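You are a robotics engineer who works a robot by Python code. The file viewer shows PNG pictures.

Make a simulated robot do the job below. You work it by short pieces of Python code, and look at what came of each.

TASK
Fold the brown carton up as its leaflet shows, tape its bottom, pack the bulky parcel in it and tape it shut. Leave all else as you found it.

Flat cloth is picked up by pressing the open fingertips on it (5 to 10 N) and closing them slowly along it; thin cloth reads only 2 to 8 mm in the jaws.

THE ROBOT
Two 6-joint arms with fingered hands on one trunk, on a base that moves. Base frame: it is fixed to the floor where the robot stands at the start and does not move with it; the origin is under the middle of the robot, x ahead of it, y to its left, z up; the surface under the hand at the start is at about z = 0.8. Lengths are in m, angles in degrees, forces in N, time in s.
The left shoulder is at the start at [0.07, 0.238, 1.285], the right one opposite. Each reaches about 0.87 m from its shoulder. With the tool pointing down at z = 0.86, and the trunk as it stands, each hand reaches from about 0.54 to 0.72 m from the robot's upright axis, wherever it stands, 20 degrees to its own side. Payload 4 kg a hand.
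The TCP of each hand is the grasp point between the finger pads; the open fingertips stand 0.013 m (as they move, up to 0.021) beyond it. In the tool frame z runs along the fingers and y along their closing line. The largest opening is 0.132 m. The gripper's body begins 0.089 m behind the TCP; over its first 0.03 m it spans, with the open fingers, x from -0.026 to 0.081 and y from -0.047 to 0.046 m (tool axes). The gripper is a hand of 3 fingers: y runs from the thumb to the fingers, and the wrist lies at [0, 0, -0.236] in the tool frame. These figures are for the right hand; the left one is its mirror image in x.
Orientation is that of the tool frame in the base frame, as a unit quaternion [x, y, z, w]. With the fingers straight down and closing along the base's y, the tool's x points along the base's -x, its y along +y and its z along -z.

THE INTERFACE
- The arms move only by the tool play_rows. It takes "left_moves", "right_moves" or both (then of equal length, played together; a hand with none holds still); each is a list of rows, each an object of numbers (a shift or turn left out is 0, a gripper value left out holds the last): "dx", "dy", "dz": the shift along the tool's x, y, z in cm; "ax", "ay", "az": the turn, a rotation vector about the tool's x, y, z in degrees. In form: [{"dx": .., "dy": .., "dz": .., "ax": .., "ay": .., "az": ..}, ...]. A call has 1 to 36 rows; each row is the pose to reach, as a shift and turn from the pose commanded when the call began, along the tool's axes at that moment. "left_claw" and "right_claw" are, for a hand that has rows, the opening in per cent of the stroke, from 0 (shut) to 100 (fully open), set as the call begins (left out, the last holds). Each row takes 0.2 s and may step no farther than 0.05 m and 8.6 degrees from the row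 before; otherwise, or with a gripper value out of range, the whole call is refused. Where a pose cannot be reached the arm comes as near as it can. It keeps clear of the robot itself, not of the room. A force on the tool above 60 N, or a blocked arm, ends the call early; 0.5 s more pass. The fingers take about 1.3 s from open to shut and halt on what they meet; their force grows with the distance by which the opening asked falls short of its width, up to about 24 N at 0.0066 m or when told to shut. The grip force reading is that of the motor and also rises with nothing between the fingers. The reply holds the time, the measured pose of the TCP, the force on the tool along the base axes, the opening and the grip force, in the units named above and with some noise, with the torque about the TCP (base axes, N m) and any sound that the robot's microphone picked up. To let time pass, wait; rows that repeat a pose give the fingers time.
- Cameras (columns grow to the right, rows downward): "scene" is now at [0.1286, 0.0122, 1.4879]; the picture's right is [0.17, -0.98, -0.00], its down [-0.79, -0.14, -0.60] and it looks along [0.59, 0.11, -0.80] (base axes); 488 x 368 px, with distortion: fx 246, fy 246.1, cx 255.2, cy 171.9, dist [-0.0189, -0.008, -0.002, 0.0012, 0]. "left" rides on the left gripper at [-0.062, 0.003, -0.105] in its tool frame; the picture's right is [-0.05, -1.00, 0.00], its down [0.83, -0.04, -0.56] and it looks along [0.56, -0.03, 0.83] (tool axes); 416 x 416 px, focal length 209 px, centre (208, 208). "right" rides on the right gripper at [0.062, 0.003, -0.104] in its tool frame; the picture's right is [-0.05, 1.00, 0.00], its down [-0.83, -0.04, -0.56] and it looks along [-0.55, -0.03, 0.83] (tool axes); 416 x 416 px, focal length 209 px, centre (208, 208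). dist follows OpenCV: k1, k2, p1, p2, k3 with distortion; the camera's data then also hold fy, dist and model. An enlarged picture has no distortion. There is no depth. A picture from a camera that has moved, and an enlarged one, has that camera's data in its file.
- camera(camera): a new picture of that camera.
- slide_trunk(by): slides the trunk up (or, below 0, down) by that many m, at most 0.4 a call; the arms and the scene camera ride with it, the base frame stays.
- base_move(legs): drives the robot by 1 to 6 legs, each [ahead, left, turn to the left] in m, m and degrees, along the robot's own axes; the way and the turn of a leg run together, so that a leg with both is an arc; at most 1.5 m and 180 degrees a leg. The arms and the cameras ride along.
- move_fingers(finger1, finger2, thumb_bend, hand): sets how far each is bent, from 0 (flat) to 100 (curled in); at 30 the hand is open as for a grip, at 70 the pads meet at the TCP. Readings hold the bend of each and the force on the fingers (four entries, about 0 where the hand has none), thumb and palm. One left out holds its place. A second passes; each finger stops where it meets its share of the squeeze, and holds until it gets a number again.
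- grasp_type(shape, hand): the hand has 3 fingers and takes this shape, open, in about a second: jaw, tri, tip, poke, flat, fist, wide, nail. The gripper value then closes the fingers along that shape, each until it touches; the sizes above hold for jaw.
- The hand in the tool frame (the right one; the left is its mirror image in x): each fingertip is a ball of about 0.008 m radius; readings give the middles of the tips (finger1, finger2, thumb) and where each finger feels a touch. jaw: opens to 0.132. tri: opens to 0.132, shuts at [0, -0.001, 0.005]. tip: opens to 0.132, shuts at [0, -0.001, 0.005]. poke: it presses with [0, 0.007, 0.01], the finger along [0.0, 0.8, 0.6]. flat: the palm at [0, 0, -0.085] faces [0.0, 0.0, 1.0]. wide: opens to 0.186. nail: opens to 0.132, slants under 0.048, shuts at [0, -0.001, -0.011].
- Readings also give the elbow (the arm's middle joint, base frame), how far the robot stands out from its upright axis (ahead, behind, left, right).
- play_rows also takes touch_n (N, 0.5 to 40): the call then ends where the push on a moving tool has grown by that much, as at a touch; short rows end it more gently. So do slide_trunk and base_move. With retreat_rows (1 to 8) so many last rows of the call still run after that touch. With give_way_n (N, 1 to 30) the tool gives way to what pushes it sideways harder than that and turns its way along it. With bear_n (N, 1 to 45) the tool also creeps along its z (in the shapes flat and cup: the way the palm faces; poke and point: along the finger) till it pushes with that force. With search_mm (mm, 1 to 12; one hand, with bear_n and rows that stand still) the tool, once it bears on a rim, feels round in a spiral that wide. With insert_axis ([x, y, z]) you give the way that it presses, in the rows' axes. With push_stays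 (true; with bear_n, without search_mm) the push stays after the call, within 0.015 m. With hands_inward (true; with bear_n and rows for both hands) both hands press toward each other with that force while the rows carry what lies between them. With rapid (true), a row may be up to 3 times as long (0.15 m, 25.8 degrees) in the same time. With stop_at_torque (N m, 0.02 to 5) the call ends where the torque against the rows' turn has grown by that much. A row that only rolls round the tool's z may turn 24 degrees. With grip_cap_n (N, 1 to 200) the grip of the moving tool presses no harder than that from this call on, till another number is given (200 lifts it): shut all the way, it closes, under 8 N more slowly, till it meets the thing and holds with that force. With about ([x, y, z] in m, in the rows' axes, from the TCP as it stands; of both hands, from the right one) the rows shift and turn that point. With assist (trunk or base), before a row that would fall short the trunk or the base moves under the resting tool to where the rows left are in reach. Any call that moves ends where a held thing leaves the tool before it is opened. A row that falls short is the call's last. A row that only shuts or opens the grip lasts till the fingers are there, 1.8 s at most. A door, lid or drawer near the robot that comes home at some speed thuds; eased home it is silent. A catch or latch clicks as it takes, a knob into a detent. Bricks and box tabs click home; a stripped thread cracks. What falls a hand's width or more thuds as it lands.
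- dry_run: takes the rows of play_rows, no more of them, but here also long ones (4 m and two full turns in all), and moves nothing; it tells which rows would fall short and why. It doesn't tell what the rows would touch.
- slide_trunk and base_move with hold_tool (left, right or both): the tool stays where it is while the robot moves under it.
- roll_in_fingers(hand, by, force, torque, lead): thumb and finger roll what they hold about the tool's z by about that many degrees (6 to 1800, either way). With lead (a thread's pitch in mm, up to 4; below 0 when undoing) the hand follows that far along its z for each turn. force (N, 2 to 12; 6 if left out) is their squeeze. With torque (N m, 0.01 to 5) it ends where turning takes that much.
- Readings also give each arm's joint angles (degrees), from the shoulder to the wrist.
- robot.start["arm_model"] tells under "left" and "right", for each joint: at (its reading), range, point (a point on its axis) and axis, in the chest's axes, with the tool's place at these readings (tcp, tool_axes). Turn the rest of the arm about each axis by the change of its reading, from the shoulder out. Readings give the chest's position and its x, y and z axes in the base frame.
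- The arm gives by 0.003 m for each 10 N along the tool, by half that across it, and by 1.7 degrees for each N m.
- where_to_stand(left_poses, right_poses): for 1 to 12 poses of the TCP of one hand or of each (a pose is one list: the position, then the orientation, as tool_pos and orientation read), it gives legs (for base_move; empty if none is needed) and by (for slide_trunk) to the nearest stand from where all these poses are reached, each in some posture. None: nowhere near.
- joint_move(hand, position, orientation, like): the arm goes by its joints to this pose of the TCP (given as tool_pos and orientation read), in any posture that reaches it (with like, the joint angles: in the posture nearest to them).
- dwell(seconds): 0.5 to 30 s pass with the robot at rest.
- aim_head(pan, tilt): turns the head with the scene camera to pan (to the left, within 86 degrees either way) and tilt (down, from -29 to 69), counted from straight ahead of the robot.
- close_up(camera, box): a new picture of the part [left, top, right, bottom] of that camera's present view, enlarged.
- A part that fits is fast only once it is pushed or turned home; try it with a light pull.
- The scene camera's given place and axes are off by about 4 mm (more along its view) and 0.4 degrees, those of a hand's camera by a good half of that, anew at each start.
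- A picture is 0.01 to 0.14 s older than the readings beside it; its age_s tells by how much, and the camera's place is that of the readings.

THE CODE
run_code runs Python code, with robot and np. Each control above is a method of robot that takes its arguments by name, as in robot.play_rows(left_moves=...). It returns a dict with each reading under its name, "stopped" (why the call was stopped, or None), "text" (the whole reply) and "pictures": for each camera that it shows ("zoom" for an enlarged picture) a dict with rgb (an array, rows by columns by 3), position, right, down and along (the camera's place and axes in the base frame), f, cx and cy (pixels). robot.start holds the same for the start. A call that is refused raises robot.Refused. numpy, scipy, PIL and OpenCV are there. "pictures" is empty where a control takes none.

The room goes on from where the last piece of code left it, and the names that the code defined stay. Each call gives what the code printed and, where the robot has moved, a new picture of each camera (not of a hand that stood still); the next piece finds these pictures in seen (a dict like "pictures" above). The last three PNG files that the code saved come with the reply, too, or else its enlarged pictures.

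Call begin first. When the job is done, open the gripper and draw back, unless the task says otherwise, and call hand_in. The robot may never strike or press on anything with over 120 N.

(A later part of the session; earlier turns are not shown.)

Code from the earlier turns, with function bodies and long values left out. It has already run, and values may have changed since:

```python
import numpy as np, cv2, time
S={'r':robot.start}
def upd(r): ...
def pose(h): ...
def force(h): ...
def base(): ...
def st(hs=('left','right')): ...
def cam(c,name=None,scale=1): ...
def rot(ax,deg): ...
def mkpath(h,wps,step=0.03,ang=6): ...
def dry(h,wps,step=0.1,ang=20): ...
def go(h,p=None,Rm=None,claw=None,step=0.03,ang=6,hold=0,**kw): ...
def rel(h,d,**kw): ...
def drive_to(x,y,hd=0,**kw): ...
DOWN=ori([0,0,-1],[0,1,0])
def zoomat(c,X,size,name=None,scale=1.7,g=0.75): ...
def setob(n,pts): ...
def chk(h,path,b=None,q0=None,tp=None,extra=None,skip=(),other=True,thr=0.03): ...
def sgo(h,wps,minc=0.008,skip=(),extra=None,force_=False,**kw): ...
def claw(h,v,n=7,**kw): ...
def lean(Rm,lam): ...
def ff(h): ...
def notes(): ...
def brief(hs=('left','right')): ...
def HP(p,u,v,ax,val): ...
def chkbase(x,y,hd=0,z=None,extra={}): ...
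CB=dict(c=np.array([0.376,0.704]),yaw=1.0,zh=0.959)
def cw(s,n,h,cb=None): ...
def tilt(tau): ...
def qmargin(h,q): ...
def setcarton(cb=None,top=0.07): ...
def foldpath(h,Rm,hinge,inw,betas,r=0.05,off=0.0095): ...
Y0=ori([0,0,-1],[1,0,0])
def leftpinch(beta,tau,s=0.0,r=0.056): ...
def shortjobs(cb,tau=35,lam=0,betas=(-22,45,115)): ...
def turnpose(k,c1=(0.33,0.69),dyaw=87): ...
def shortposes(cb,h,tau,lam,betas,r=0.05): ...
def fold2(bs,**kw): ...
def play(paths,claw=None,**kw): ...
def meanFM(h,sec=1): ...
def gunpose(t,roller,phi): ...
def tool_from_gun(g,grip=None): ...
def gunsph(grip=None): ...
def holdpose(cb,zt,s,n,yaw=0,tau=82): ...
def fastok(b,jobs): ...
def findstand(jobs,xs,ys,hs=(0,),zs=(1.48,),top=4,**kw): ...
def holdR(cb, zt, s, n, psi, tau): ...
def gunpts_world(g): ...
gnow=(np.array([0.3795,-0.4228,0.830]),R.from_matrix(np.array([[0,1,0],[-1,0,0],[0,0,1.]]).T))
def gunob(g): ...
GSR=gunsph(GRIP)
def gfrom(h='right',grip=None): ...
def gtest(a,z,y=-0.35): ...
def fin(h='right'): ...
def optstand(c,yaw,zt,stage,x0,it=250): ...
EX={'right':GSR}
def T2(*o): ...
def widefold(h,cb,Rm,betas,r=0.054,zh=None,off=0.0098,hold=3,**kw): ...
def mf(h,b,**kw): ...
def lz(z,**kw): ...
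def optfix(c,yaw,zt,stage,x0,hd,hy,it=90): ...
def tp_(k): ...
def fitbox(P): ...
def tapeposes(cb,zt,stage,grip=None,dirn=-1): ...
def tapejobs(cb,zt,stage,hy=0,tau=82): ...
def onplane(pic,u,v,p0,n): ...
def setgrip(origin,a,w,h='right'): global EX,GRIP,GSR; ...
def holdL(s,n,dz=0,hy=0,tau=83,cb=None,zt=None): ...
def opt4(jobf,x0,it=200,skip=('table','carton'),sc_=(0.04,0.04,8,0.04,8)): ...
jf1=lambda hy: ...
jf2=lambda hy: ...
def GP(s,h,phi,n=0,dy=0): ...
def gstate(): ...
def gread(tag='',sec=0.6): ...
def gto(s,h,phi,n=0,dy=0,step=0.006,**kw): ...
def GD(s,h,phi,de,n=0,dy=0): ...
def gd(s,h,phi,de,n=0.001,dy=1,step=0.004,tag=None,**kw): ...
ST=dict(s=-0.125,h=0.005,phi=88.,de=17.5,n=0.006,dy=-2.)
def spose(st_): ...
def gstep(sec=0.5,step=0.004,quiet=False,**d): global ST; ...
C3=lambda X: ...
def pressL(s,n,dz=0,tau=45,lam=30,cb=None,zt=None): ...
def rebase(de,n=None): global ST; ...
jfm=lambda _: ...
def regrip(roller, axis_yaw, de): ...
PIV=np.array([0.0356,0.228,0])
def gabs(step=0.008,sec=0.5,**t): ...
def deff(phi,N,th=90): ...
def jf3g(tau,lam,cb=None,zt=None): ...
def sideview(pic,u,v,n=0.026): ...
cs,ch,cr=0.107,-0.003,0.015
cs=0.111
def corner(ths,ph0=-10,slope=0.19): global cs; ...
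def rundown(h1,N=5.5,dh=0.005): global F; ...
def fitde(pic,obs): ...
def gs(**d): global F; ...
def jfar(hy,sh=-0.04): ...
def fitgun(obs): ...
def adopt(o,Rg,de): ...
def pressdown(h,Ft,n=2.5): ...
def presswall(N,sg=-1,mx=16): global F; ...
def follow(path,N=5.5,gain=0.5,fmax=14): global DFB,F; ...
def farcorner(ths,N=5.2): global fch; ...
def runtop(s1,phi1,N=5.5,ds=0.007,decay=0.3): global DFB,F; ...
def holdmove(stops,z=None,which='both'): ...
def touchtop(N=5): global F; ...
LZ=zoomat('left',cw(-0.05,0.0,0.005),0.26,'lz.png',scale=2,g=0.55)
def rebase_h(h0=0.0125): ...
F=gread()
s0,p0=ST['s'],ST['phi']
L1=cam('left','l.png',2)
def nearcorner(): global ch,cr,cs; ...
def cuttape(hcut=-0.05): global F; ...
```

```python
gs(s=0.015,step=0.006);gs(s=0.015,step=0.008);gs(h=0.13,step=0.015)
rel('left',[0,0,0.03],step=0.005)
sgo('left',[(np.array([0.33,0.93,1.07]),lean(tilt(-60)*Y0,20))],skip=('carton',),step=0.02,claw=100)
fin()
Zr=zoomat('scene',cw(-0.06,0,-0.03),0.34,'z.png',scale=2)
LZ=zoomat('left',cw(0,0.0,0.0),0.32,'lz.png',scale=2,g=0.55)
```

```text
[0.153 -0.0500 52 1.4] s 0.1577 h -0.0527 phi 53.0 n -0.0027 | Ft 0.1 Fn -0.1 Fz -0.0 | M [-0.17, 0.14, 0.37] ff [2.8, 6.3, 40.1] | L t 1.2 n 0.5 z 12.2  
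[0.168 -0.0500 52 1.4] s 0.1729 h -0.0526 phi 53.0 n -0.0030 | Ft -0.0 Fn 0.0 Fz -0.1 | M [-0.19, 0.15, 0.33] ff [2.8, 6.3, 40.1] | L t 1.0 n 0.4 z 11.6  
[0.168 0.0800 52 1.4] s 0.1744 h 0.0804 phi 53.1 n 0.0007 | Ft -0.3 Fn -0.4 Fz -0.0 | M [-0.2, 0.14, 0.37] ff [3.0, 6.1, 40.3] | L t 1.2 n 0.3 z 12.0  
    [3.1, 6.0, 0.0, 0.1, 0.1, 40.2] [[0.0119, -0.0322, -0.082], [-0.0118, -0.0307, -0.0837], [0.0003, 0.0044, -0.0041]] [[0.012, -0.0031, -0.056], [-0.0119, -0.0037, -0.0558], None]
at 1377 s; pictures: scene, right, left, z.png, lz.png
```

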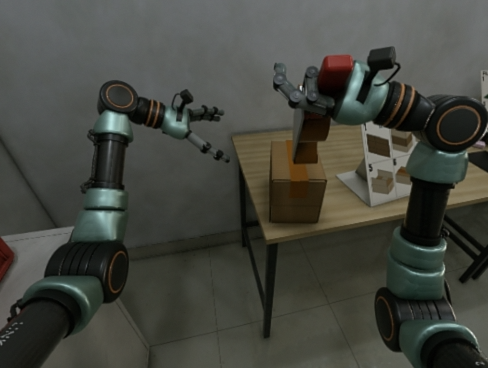

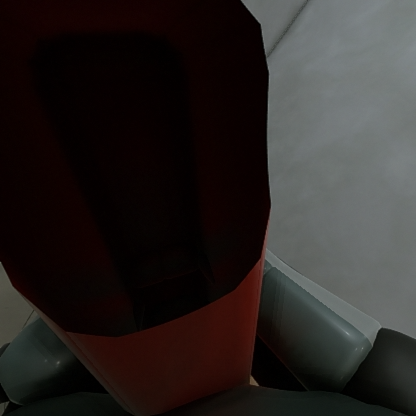

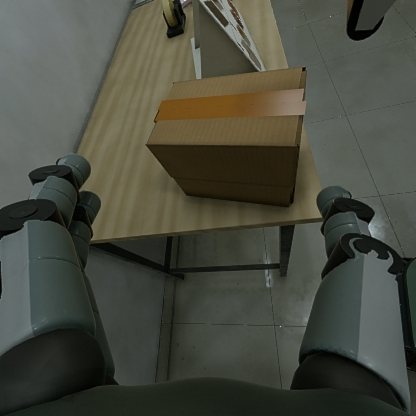

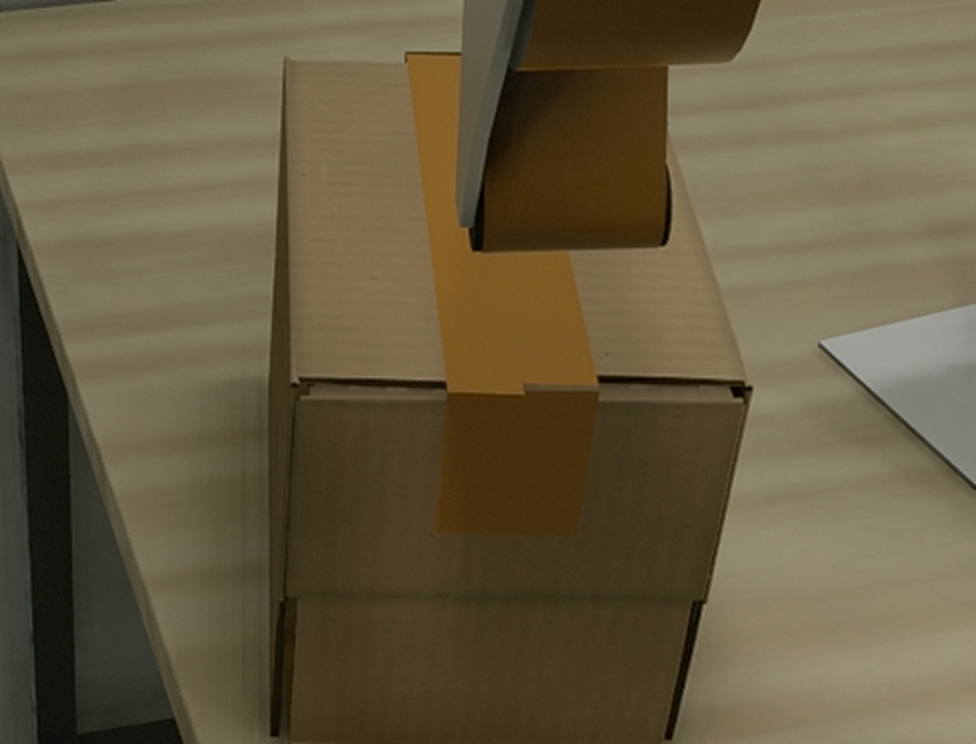

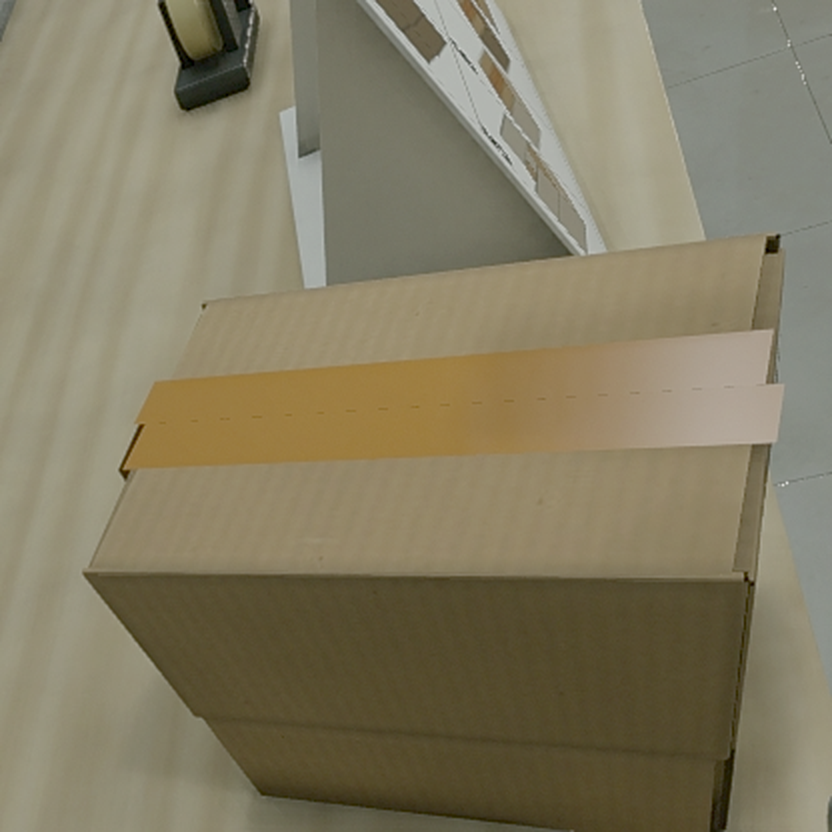

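```python
upd(robot.slide_trunk(by=0.17,hold_tool='right'));print(S['r']['stopped'])
upd(robot.slide_trunk(by=1.483-S['r']['chest position'][2]));st()
b=base();Rb=rot([0,0,1],b[2])
def bp(x,y,z): b=base();return np.array([b[0],b[1],0])+rot([0,0,1],b[2]).apply([x,y,z])
wps=[(bp(0.56,-0.22,1.3),Rb*lean(tilt(50)*DOWN,0)),(bp(0.53,-0.33,1.13),Rb*lean(DOWN,30))]
print(chk('right',mkpath('right',wps,0.02,8),extra=GSR),dry('right',wps).split('\n')[0])
```

```text
None
t 1382.8 stopped None base [-0.372, 1.002, -12.6] chest z 1.483
  left [0.3326, 0.9291, 1.4329] x [0.29, 0.5, -0.82] y [0.94, -0.0, 0.34] z [0.17, -0.87, -0.47] F [0.4, -0.2, -0.5] M [-0.0, 0.02, 0.02] gap 0.1303 gf 0.1 ff [0.1, 0.0, 0.0, 0.1, 0.0, 0.0] J [60.4, 5.3, 0.0, 72.7, 59.0, -94.6, 24.3]
  right [0.1158, 0.8568, 1.4603] x [-0.65, 0.18, 0.74] y [0.6, -0.48, 0.64] z [0.47, 0.86, 0.2] F [0.2, -1.1, -3.8] M [0.35, 0.15, 0.03] gap 0.0001 gf 0.0 ff [3.3, 5.8, 0.0, 0.1, 0.0, 40.5] J [20.9, 4.4, 0.0, 118.4, 89.5, -68.8, 7.3]
{'err': np.float64(0.0), 'marg': np.float64(0.0), 'q': [6.0, 26.0, 0.0, 117.0, 24.0, -91.0, -79.0], 'near': {}} every row is in reach
at 1383 s; pictures: scene, right, left
```

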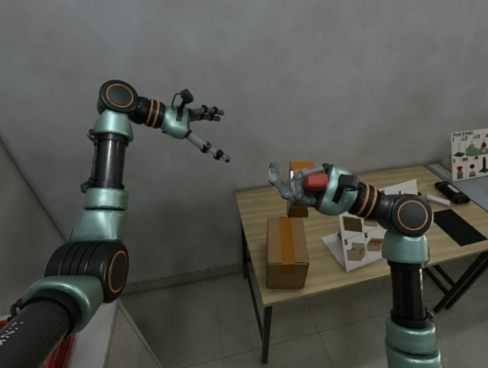

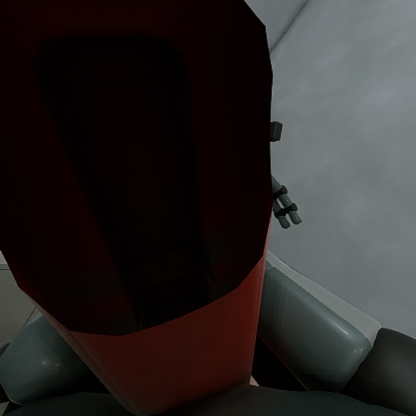

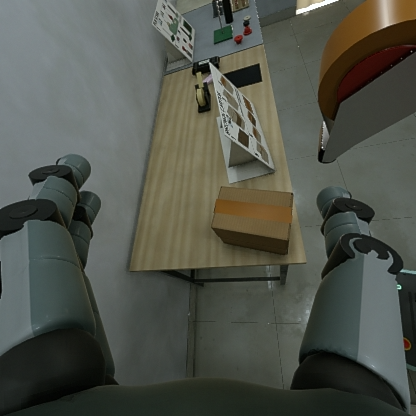

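```python
wps=[(bp(0.58,-0.24,1.25),Rb*tilt(45)*lean(DOWN,15)),(bp(0.53,-0.33,1.13),Rb*lean(DOWN,30))]
print(chk('right',mkpath('right',wps,0.02,8),extra=GSR))
sgo('right',wps,extra=GSR,step=0.02,ang=4)
def parkL(**kw): return sgo('left',[(bp(0.58,0.32,1.2),rot([0,0,1],base()[2])*lean(tilt(-30)*Y0,35))],**kw)
def parkR(**kw): return sgo('right',[(bp(0.58,-0.32,1.2),rot([0,0,1],base()[2])*lean(tilt(30)*Y0,35))],**kw)
parkL()
print(chkbase(-0.3,0.85,0,extra=EX));drive_to(-0.3,0.85,0);print(S['r']['stopped'])
print(chkbase(-0.274,0.0,0,extra=EX));drive_to(-0.274,0.0,0);print(base(),S['r']['stopped'])
upd(robot.slide_trunk(by=1.45-S['r']['chest position'][2]));upd(robot.aim_head(pan=-25,tilt=52))
def gflat(de=4,dz=0,roller=(0.3795,-0.4228,0.830)):
    Rg=gnow[1];o=np.array(roller)+[0,0,dz];pv=o+Rg.apply(PIV);R2=rot([0,0,1],-de)*Rg
    return tool_from_gun((pv-R2.apply(PIV),R2))
w=gflat(4,0.06,(0.3795,-0.40,0.83));print(w[0],w[1].as_matrix().round(2))
print(chk('right',mkpath('right',[w,gflat(4,0,(0.3795,-0.40,0.83))],0.02,8),extra=GSR),dry('right',[w,gflat(4,-0.005,(0.3795,-0.40,0.83))]).split('\n')[0])
```

```text
{'err': np.float64(0.0), 'marg': np.float64(16.0), 'q': [6.0, 26.0, 0.0, 117.0, 24.0, -91.0, -79.0], 'near': {}}
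{}
None
{}
[-0.28985579  0.00146611 -1.        ] None
[ 0.14643644 -0.33092873  0.8179249 ] [[-1.   -0.02 -0.01]
 [-0.02  0.94  0.33]
 [ 0.    0.33 -0.94]]
{'err': np.float64(0.0001), 'marg': np.float64(25.6), 'q': [20.0, 16.0, 0.0, 36.0, 38.0, -65.0, -118.0], 'near': {'table': -0.003}} every row is in reach
at 1404 s; pictures: scene, right, left
```

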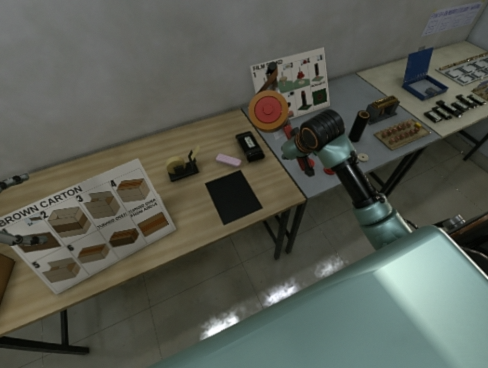

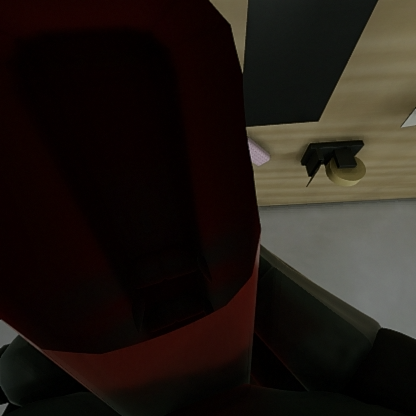

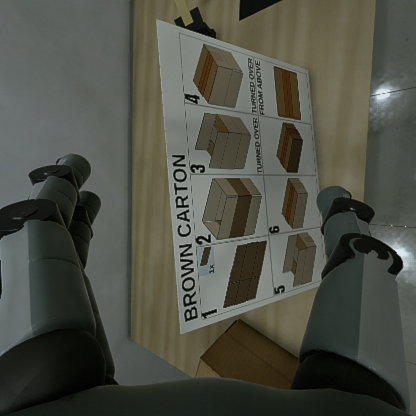

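```python
RO=(0.39,-0.40,0.83)
sgo('right',[gflat(4,0.08,RO),gflat(4,0.03,RO)],extra=GSR,step=0.015,ang=4)
print(meanFM('right',0.5))
Z=zoomat('scene',(0.28,-0.37,0.85),0.42,'z0.png')
for k in range(14):
    rel('right',[0,0,-0.003],step=0.003);F_,M_=meanFM('right',0.5);print(pose('right')[0].round(4),F_,M_,ff('right')[:2])
    if F_[2]>-0.6: break
Z=zoomat('scene',(0.28,-0.37,0.85),0.42,'z.png')
```

```text
near {'table': 0.027}
(array([ 0.33, -0.27, -4.24]), array([ 0.026,  0.458, -0.01 ]))
[ 0.1575 -0.3324  0.7849] [ 0.05 -0.47 -4.4 ] [0.02  0.471 0.   ] [2.2, 7.8]
[ 0.1574 -0.3333  0.7815] [ 0.35 -0.27 -4.39] [ 0.048  0.459 -0.05 ] [2.2, 7.8]
[ 0.1568 -0.3328  0.7781] [ 0.08  0.18 -4.39] [-0.004  0.515 -0.03 ] [2.2, 7.9]
[ 0.1586 -0.3331  0.7769] [ 0.04 -0.31 -3.85] [0.02  0.471 0.   ] [2.2, 7.8]
[ 0.1566 -0.3329  0.7717] [-0.41  0.01 -4.03] [0.023 0.427 0.03 ] [2.2, 8.0]
[ 0.1563 -0.3326  0.7699] [ 0.15 -0.05 -4.09] [0.038 0.486 0.02 ] [2.2, 7.9]
[ 0.1568 -0.3324  0.7674] [ 0.16  0.36 -4.15] [0.008 0.444 0.01 ] [2.2, 7.8]
[ 0.1571 -0.332   0.7641] [ 0.03  0.11 -3.65] [0.034 0.378 0.01 ] [2.2, 7.8]
[ 0.1567 -0.332   0.7617] [ 0.93 -0.04 -2.4 ] [ 0.066  0.2   -0.02 ] [2.5, 7.9]
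[ 0.1582 -0.3326  0.7604] [-0.3  -0.22  1.58] [0.073 0.143 0.02 ] [2.7, 8.2]
at 1424 s; pictures: scene, right, z0.png, z.png
```

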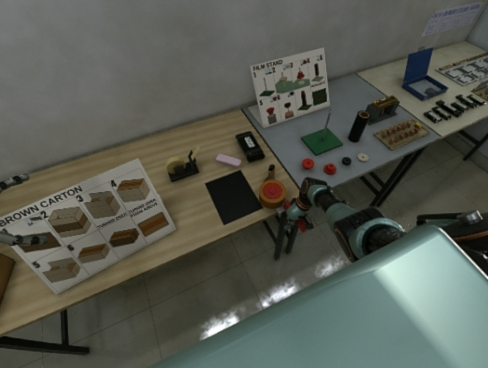

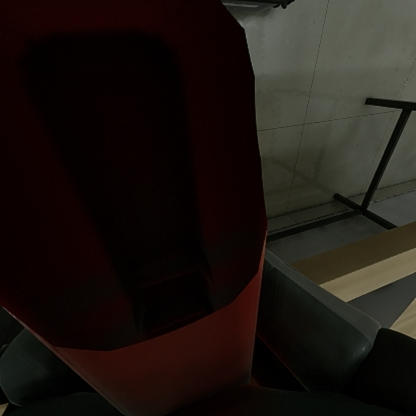

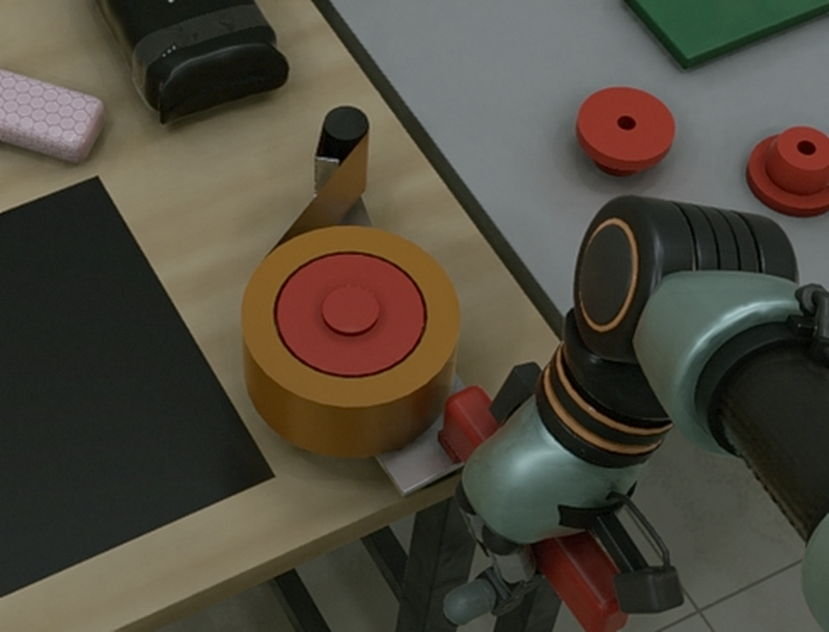

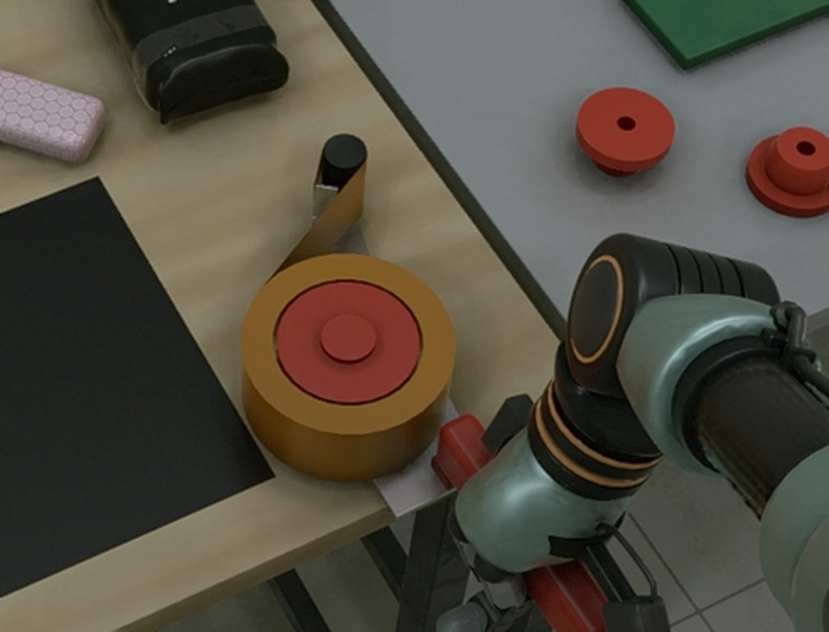

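```python
rel('right',[0,0,0.0008]);print(meanFM('right',0.5))
def fs2(h='right'): print(S['r'][h+'_shape'],S['r'][h+'_bend'],S['r'][h+'_fingertips'],ff(h),force(h).round(1),S['r']['stopped'])
upd(robot.move_fingers(hand='right',thumb_bend=30));fs2()
Z=zoomat('scene',(0.24,-0.37,0.83),0.42,'z.png')
```

```text
(array([1.11, 0.67, 0.16]), array([0.089, 0.179, 0.02 ]))
fingers [100.0, 100.0, 26.0] [[0.0118, -0.0332, -0.0867], [-0.0122, -0.0321, -0.0861], [-0.0003, -0.0536, 0.0103]] [66.8, 72.7, 0.0, 0.1, 0.0, 131.4] [1.  3.5 4.4] None
at 1426 s; pictures: scene, right, z.png
```

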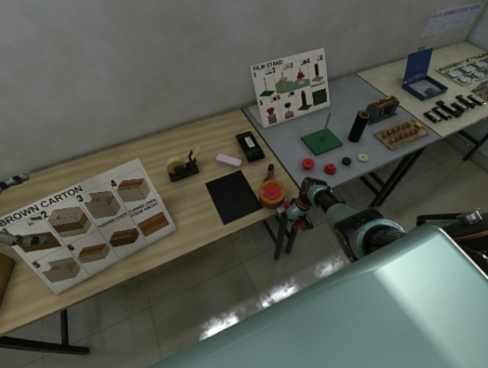

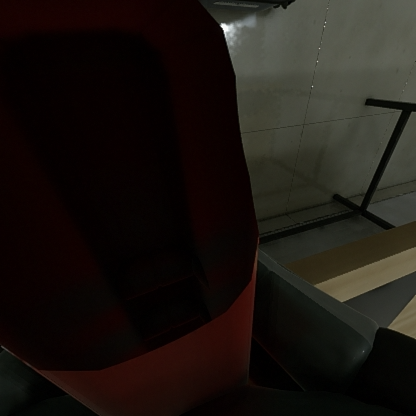

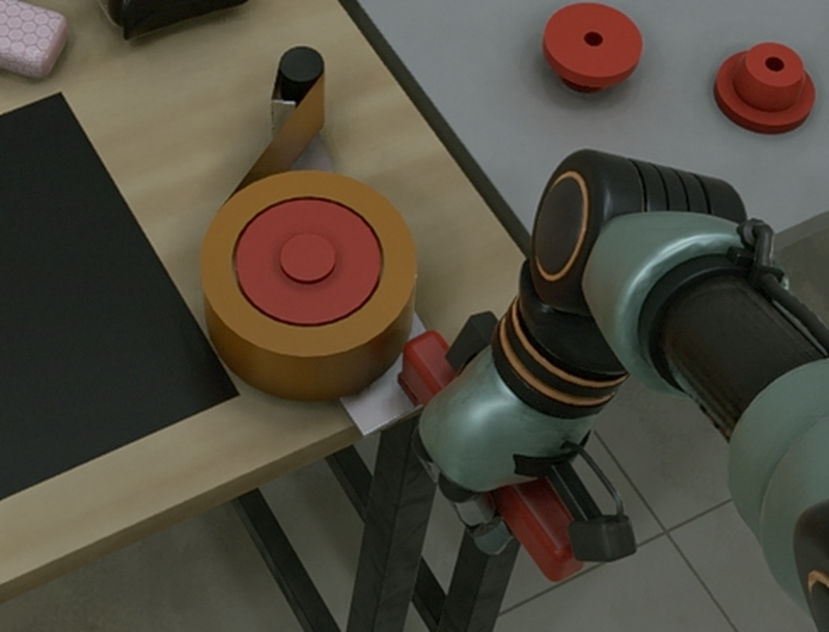

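```python
upd(robot.move_fingers(hand='right',finger1=85,finger2=85));fs2()
upd(robot.move_fingers(hand='right',finger1=55,finger2=55));fs2()
upd(robot.move_fingers(hand='right',finger1=28,finger2=28));fs2()
Z=zoomat('scene',(0.24,-0.37,0.83),0.42,'z.png')
```

```text
fingers [100.0, 100.0, 16.0] [[0.0123, -0.0384, -0.0808], [-0.0117, -0.0382, -0.081], [-0.0003, -0.0693, 0.0056]] [14.4, 16.4, 0.0, 0.0, 0.0, 25.1] [-0.9 -0.5  1.1] None
fingers [100.0, 100.0, 16.0] [[0.0117, -0.0396, -0.0804], [-0.0118, -0.0391, -0.0809], [-0.0002, -0.0709, 0.0058]] [12.8, 14.7, 0.0, 0.0, 0.0, 21.9] [-0.3 -0.1  0.2] None
fingers [100.0, 100.0, 16.0] [[0.0117, -0.0396, -0.0804], [-0.0122, -0.0394, -0.0802], [-0.0002, -0.0709, 0.0058]] [12.8, 14.7, 0.0, 0.0, 0.0, 22.0] [-0.6 -0.5  0. ] None
at 1429 s; pictures: scene, right, z.png
```

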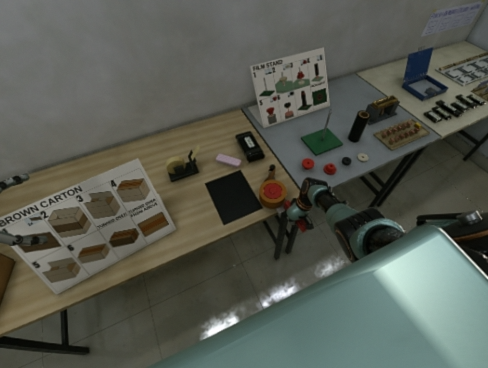

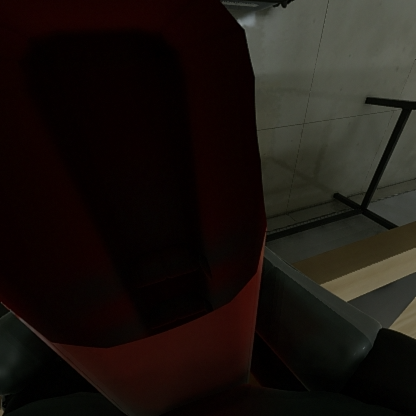

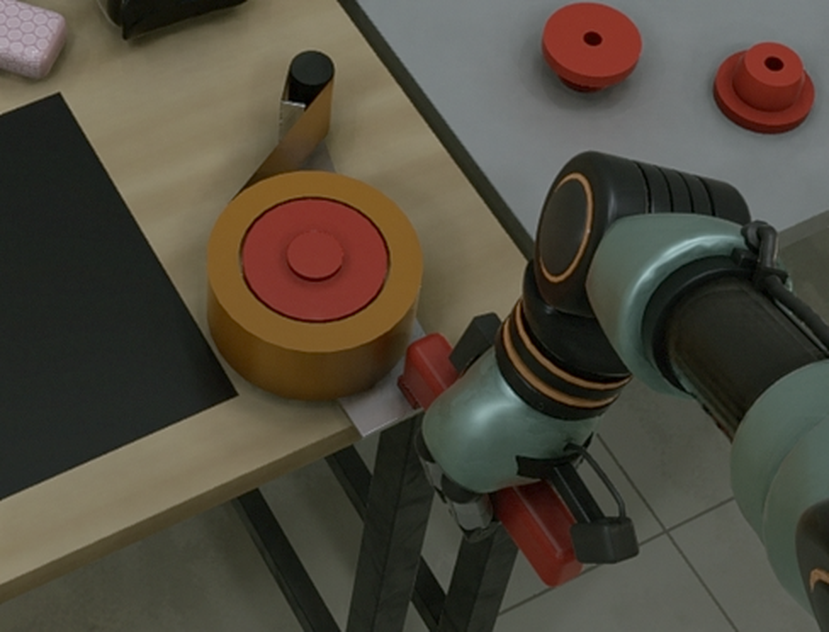

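```python
upd(robot.grasp_type(shape='jaw',hand='right'));fs2()
claw('right',100,n=7);fs2()
Z=zoomat('scene',(0.24,-0.37,0.83),0.42,'z.png')
```

```text
jaw [100.0, 100.0, 18.0] [[0.0124, -0.0445, -0.0686], [-0.0118, -0.0452, -0.0687], [-0.0002, -0.0607, 0.0096]] [0.8, 0.5, 0.1, 0.0, 0.1, 5.9] [-1.2  0.2  4.4] None
jaw [100.0, 100.0, 30.0] [[0.0122, -0.0457, -0.0691], [-0.0118, -0.0452, -0.0687], [-0.0003, -0.0547, 0.0107]] [0.9, 0.5, 0.1, 0.1, 0.0, 5.8] [-2.1  0.   3.9] None
at 1432 s; pictures: scene, right, z.png
```

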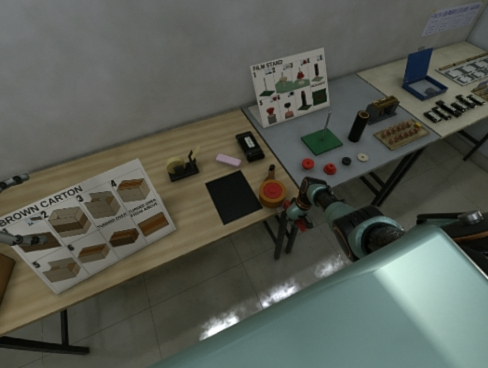

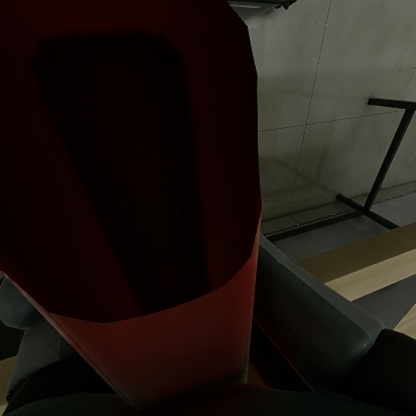

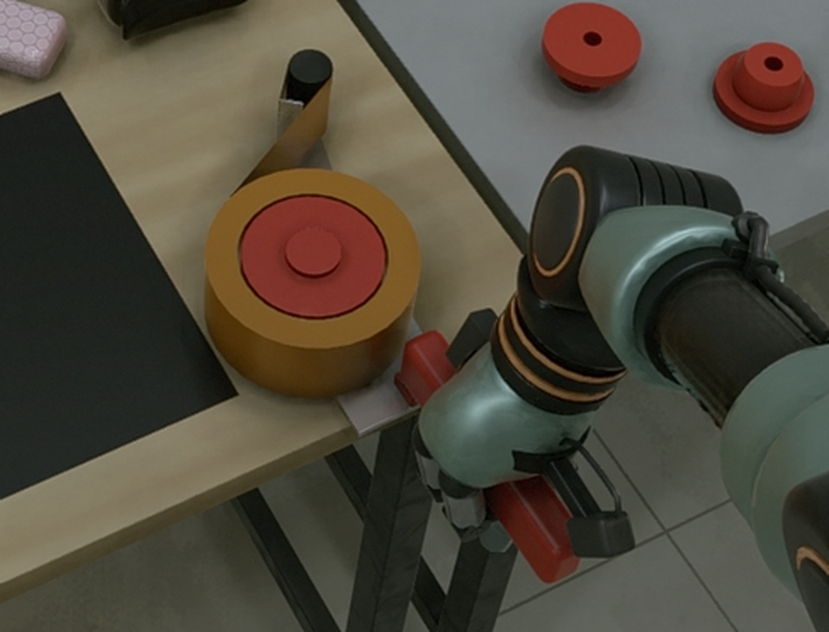

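```python
rel('right',[0,0,0.0012],hold=1);print(meanFM('right',0.5));fs2()
upd(robot.grasp_type(shape='wide',hand='right'));fs2()
claw('right',100,n=7);fs2()
Z=zoomat('scene',(0.24,-0.37,0.83),0.42,'z.png')
```

```text
(array([ 0.54, -0.12,  1.87]), array([-0.062, -0.017, -0.02 ]))
jaw [100.0, 100.0, 30.0] [[0.0126, -0.0456, -0.0677], [-0.0118, -0.0452, -0.0687], [-0.0003, -0.0547, 0.0107]] [1.4, 0.7, 0.0, 0.0, 0.0, 4.0] [0.6 0.5 2. ] None
wide [100.0, 100.0, 30.0] [[0.0122, -0.0494, -0.0724], [-0.0113, -0.0497, -0.0718], [-0.0001, -0.0707, 0.0048]] [7.0, 6.5, 0.1, 0.1, 0.1, 12.3] [1.4 1.1 0.8] None
wide [100.0, 100.0, 17.0] [[0.0122, -0.0494, -0.0724], [-0.0113, -0.0497, -0.0718], [0.0003, -0.0744, 0.0036]] [6.9, 6.5, 0.0, 0.0, 0.1, 12.1] [-0.2  1.  -0.4] None
at 1438 s; pictures: scene, right, z.png
```

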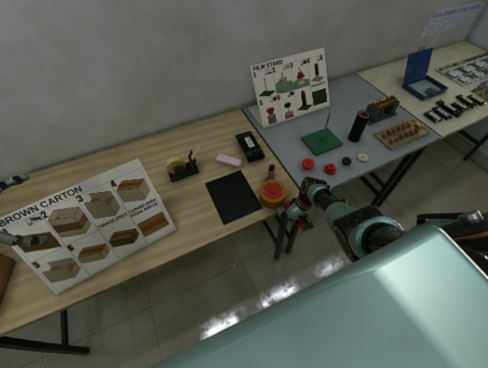

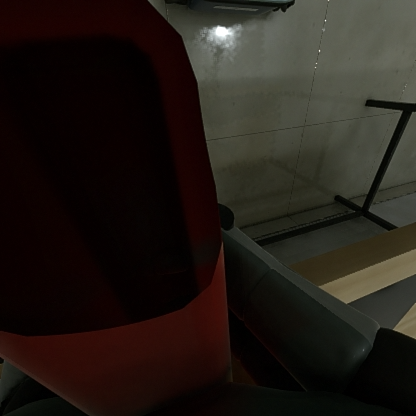

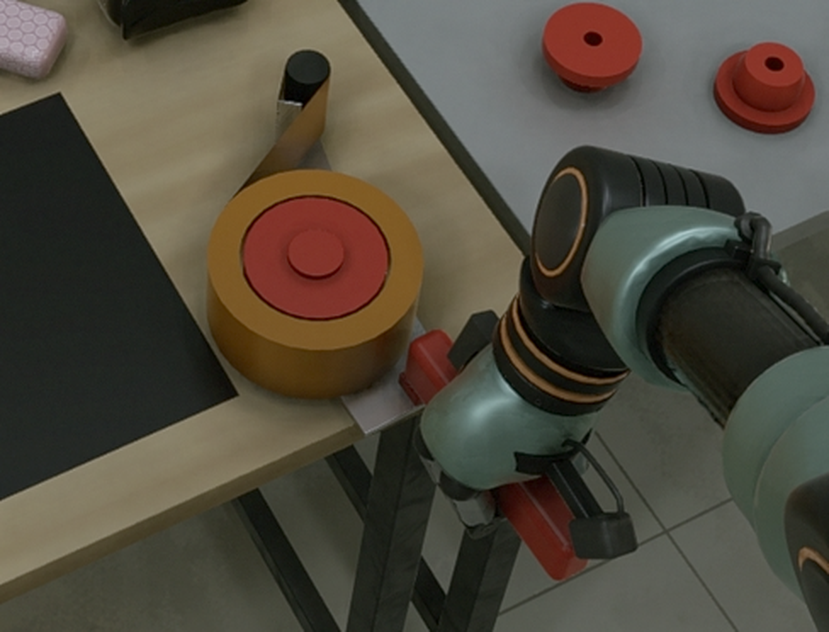

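```python
upd(robot.grasp_type(shape='flat',hand='right'));fs2()
upd(robot.dwell(seconds=0.5));fs2()
Z=zoomat('scene',(0.24,-0.37,0.83),0.42,'z.png')
```

```text
flat [72.0, 72.0, 16.0] [[0.0119, -0.0026, 0.0094], [-0.0121, -0.0009, 0.0102], [-0.0001, 0.0133, 0.0059]] [8.7, 1.3, 0.0, 0.0, 24.7, 18.2] [-0.7 -0.1 -1.6] None
flat [63.0, 63.0, 16.0] [[0.012, 0.01, 0.0149], [-0.0119, 0.0104, 0.0151], [0.0005, 0.023, 0.0006]] [25.3, 3.7, 0.0, 0.0, 52.1, 36.3] [-0.5 -0.7 -2.1] None
at 1441 s; pictures: scene, right, z.png
```

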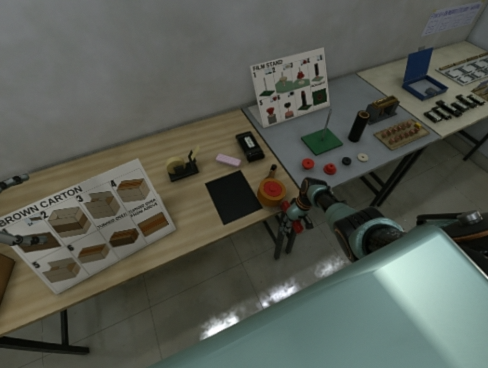

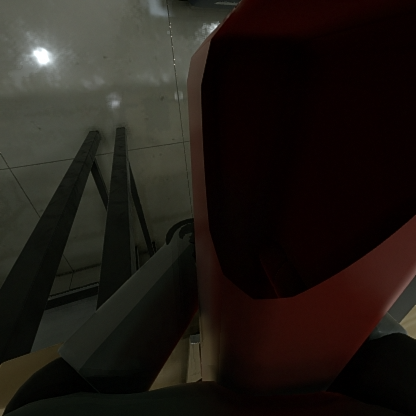

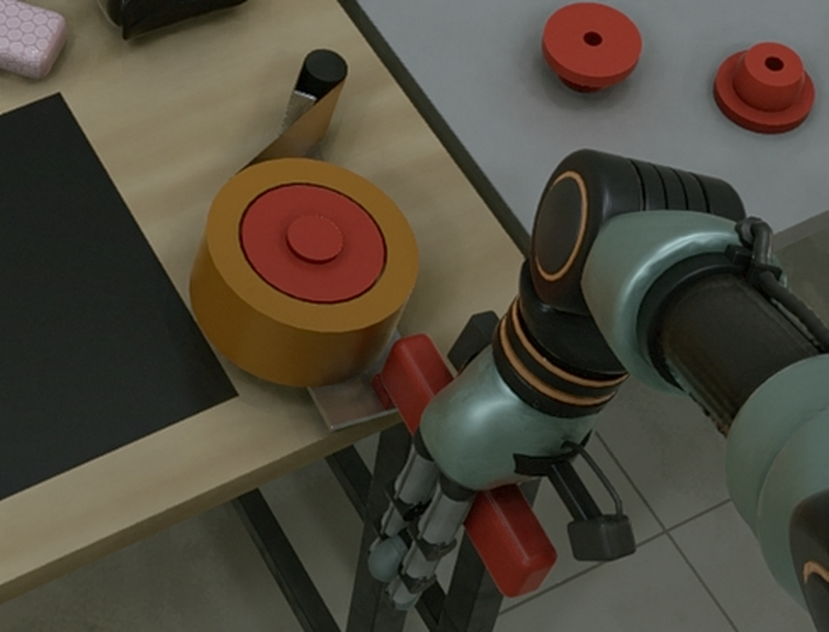

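```python
upd(robot.grasp_type(shape='jaw',hand='right'));fs2();print(notes())
claw('right',100,n=7);fs2();print(notes())
Z=zoomat('scene',(0.24,-0.37,0.83),0.42,'z.png')
```

```text
jaw [31.0, 33.0, 30.0] [[0.0128, 0.0713, 0.0073], [-0.0114, 0.067, 0.0079], [0.0002, -0.0691, 0.0066]] [0.0, 0.0, 0.0, 0.1, 0.0, 1.6] [-0.3 -0.7  1.4] None
[]
jaw [30.0, 30.0, 29.0] [[0.0114, 0.0743, 0.007], [-0.0119, 0.0738, 0.0051], [0.0008, -0.0751, 0.004]] [0.0, 0.0, 0.0, 0.1, 0.1, 1.4] [0.  0.1 2.2] None
[]
at 1444 s; pictures: scene, right, z.png
```

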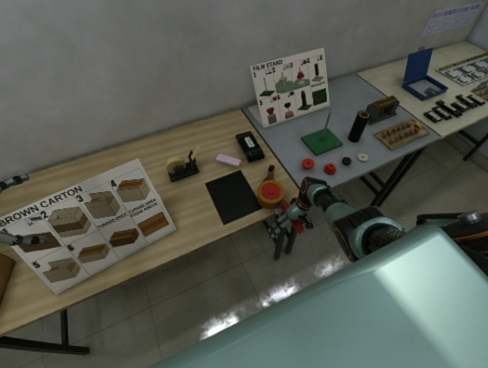

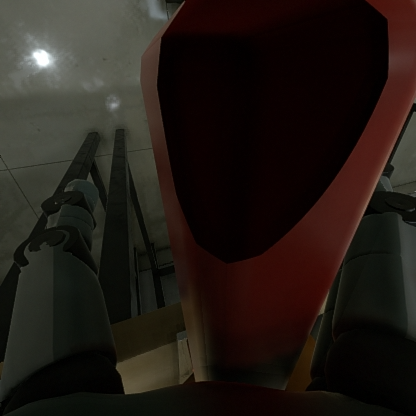

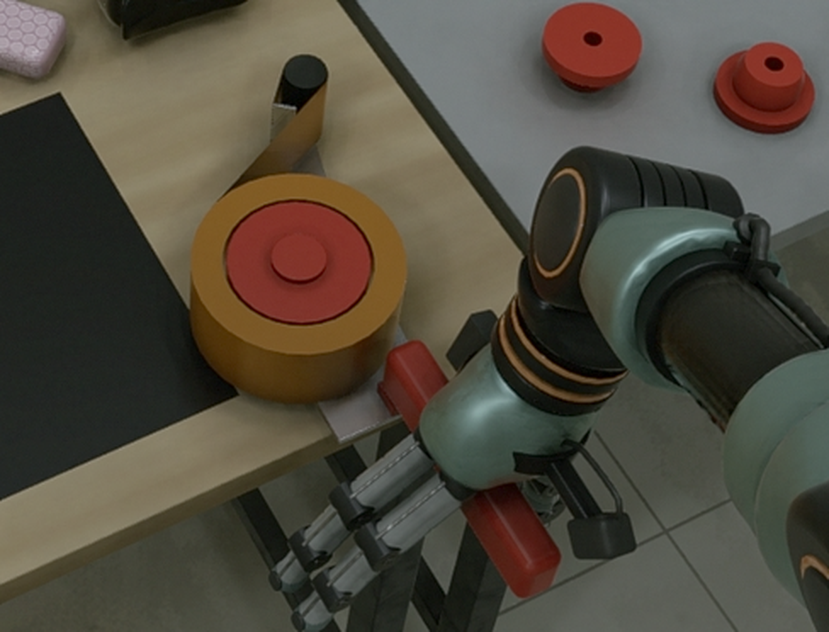

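```python
p,Rm=pose('right')
go('right',p-Rm.apply([0,0,0.02]),Rm,step=0.005);go('right',p-Rm.apply([0,0,0.16]),Rm,step=0.02);brief('right')
Z=zoomat('scene',(0.28,-0.36,0.83),0.42,'z0.png')
sgo('right',[(np.array([0.36,-0.36,1.02]),lean(DOWN,35))])
Zp=zoomat('scene',(0.565,-0.36,0.83),0.34,'z.png',scale=2,g=0.5)
RP_=cam('right','r.png',2);RP_['scale']=2
```

```text
1446.9  r [0.1598, -0.3849, 0.9145] F[-0.5, -0.7, 0.9] ff[0.1, 0.1, 0.1]
at 1449 s; pictures: scene, right, z0.png, z.png, r.png
```

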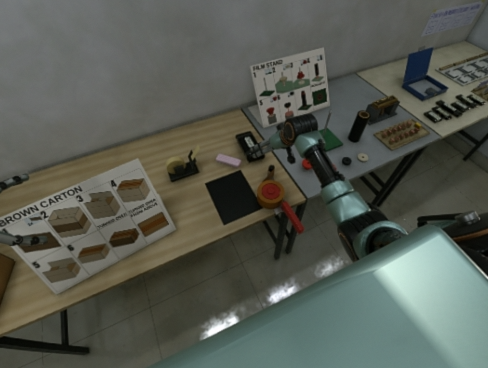

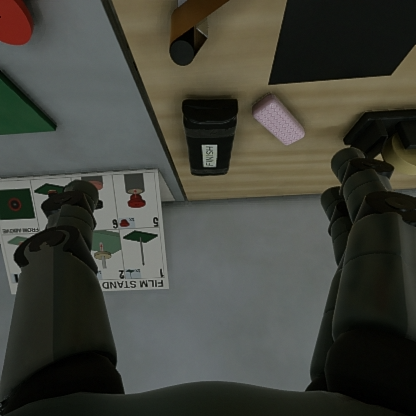

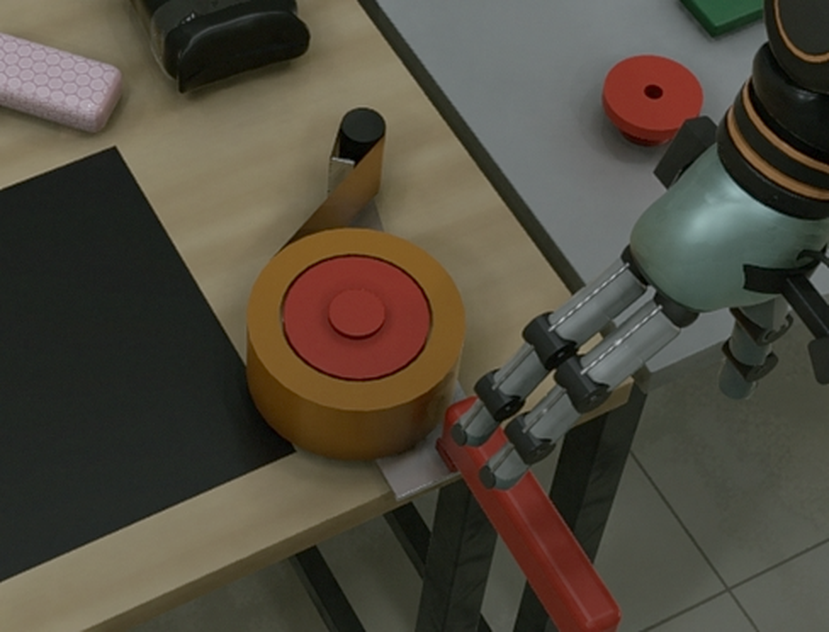

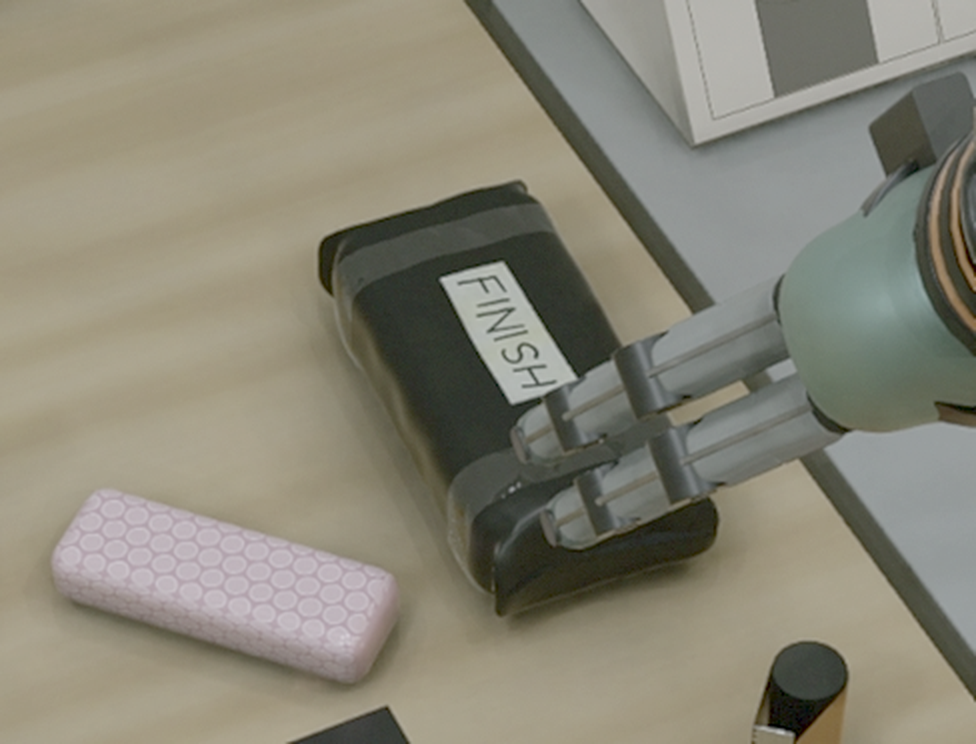

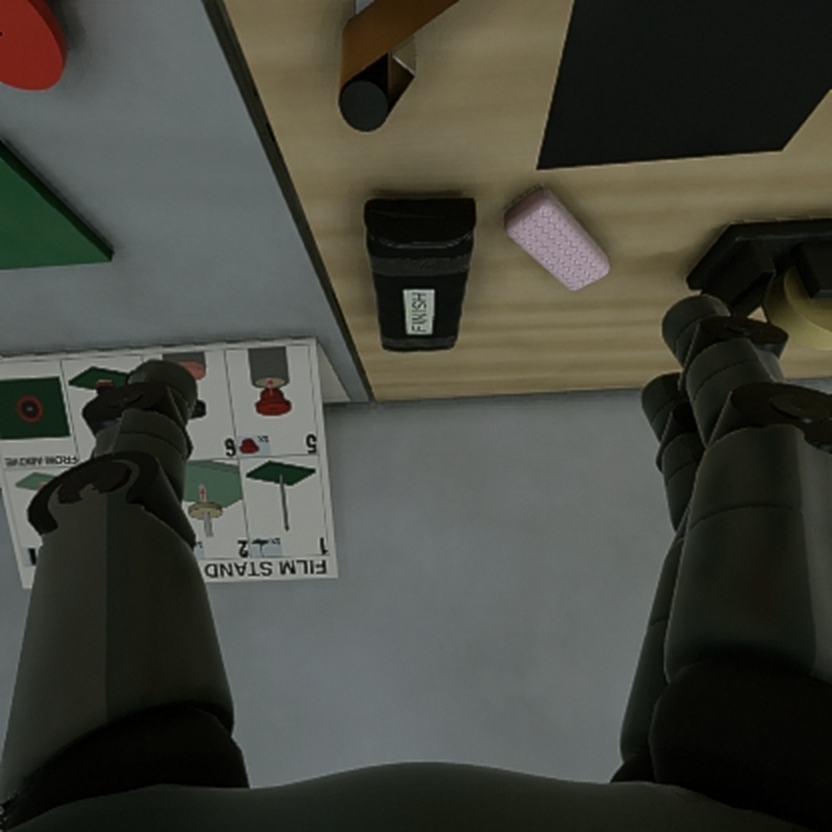

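```python
hub=HP(Z,357,312,2,0.86);rol=HP(Z,362,128,2,0.856);print(hub,rol)
def gun_from(rol,hub):
    d=hub-rol;a_=np.degrees(np.arctan2(d[1],d[0]))-np.degrees(np.arctan2(0.105,0.0614))
    return np.array([rol[0],rol[1],0.83]),rot([0,0,1],a_)
gnow2=gun_from(rol,hub);print(gnow2[1].as_matrix().round(2));setob('gun',gunob(gnow2))
def highR(**kw): return sgo('right',[(bp(0.62,-0.34,S['r']['chest position'][2]-0.08),rot([0,0,1],base()[2])*lean(tilt(30)*Y0,62))],**kw)
upd(robot.slide_trunk(by=1.483-S['r']['chest position'][2]))
sgo('right',[(bp(0.6,-0.34,1.2),lean(rot([0,0,1],-45)*DOWN,35))],claw=30);highR();st(('right',))
XC=0.335
def poseA(al,gap=0.008):
    a=np.radians(al);return np.array([XC,0.71,0.8+0.1125*np.sin(a)+0.153*np.cos(a)+gap]),tilt(-al)*Y0
def poseB(al,E0=0.72,E1=0.5925,gy=-0.05,gz=0.213,gap=0.004):
    a=np.radians(al);E=E0+(E1-E0)*(1-np.cos(a))
    return np.array([XC,E+gy*np.cos(a)+gz*np.sin(a),0.8+gap-gy*np.sin(a)+gz*np.cos(a)]),tilt(-al)*Y0
tpg=[[0.012,0.083,0],[-0.012,0.083,0],[0,-0.083,0]]
Rw=rot([0,0,1],75)*Y0;cg=np.array([*CB['c'],0])
J1=[('left',[(cg+[0,0,1.03],Rw),(cg+[0,0,0.953],Rw),poseA(0),poseA(25),poseA(50),poseB(0,gap=0.04),poseB(0),poseB(20),poseB(40)],[20,20,0,80,20,-90,60],tpg,None)]
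J2=[('left',[poseA(50),poseA(70),poseA(90),(poseA(90)[0]+[0,0.05,0],poseA(90)[1]),poseB(40),poseB(65),poseB(90),(poseB(90)[0]+[0,0.05,0],poseB(90)[1])],[20,20,0,80,60,-90,0],tpg,None)]
out=findstand(J1,np.arange(-0.25,-0.05,0.04),np.arange(0.28,0.55,0.04),(0,),(1.44,1.485),top=3,skip=('table','carton'))
out=findstand(J2,np.arange(-0.25,-0.05,0.04),np.arange(0.5,0.75,0.04),(0,),(1.15,1.2,1.25,1.3),top=3,skip=('table','carton'))
```

```text
[ 0.2821 -0.3228  0.86  ] [ 0.3851 -0.3818  0.856 ]
[[-0.01 -1.    0.  ]
 [ 1.   -0.01  0.  ]
 [ 0.    0.    1.  ]]
t 1454.7 stopped None base [-0.29, 0.001, -1.0] chest z 1.4816
  right [0.3223, -0.35, 1.4007] x [-0.42, 0.88, 0.23] y [0.47, -0.01, 0.88] z [0.78, 0.48, -0.41] F [-0.4, -0.2, 0.5] M [0.04, -0.02, 0.01] gap 0.0386 gf 0.0 ff [0.0, 0.1, 0.0, 0.1, 0.0, 0.0] J [23.1, 59.4, 0.0, 107.9, 84.2, -56.9, -0.9]
6.2 [-0.21, 0.48, 0.0, 1.485] [[[28, -1, 0, 76, -1, -104, 75], [33, 23, 0, 45, 58, -94, -18]]]
5.7 [-0.21, 0.44, 0.0, 1.485] [[[28, 5, 0, 76, 4, -104, 74], [39, 26, 0, 34, 57, -93, -25]]]
4.7 [-0.25, 0.52, 0.0, 1.44] [[[38, -6, 0, 68, -5, -106, 77], [39, 19, 0, 46, 54, -96, -12]]]
6.4 [-0.09, 0.58, 0.0, 1.25] [[[14, 21, 0, 117, 78, -106, 38], [14, 30, 0, 50, 114, -109, -22]]]
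6.2 [-0.09, 0.54, 0.0, 1.15] [[[25, 35, 0, 119, 96, -105, 50], [8, 42, 0, 68, 130, -105, -8]]]
5.5 [-0.09, 0.62, 0.0, 1.3] [[[9, 9, 0, 115, 64, -108, 30], [17, 24, 0, 40, 106, -108, -30]]]
at 1455 s; pictures: scene, right, left
```

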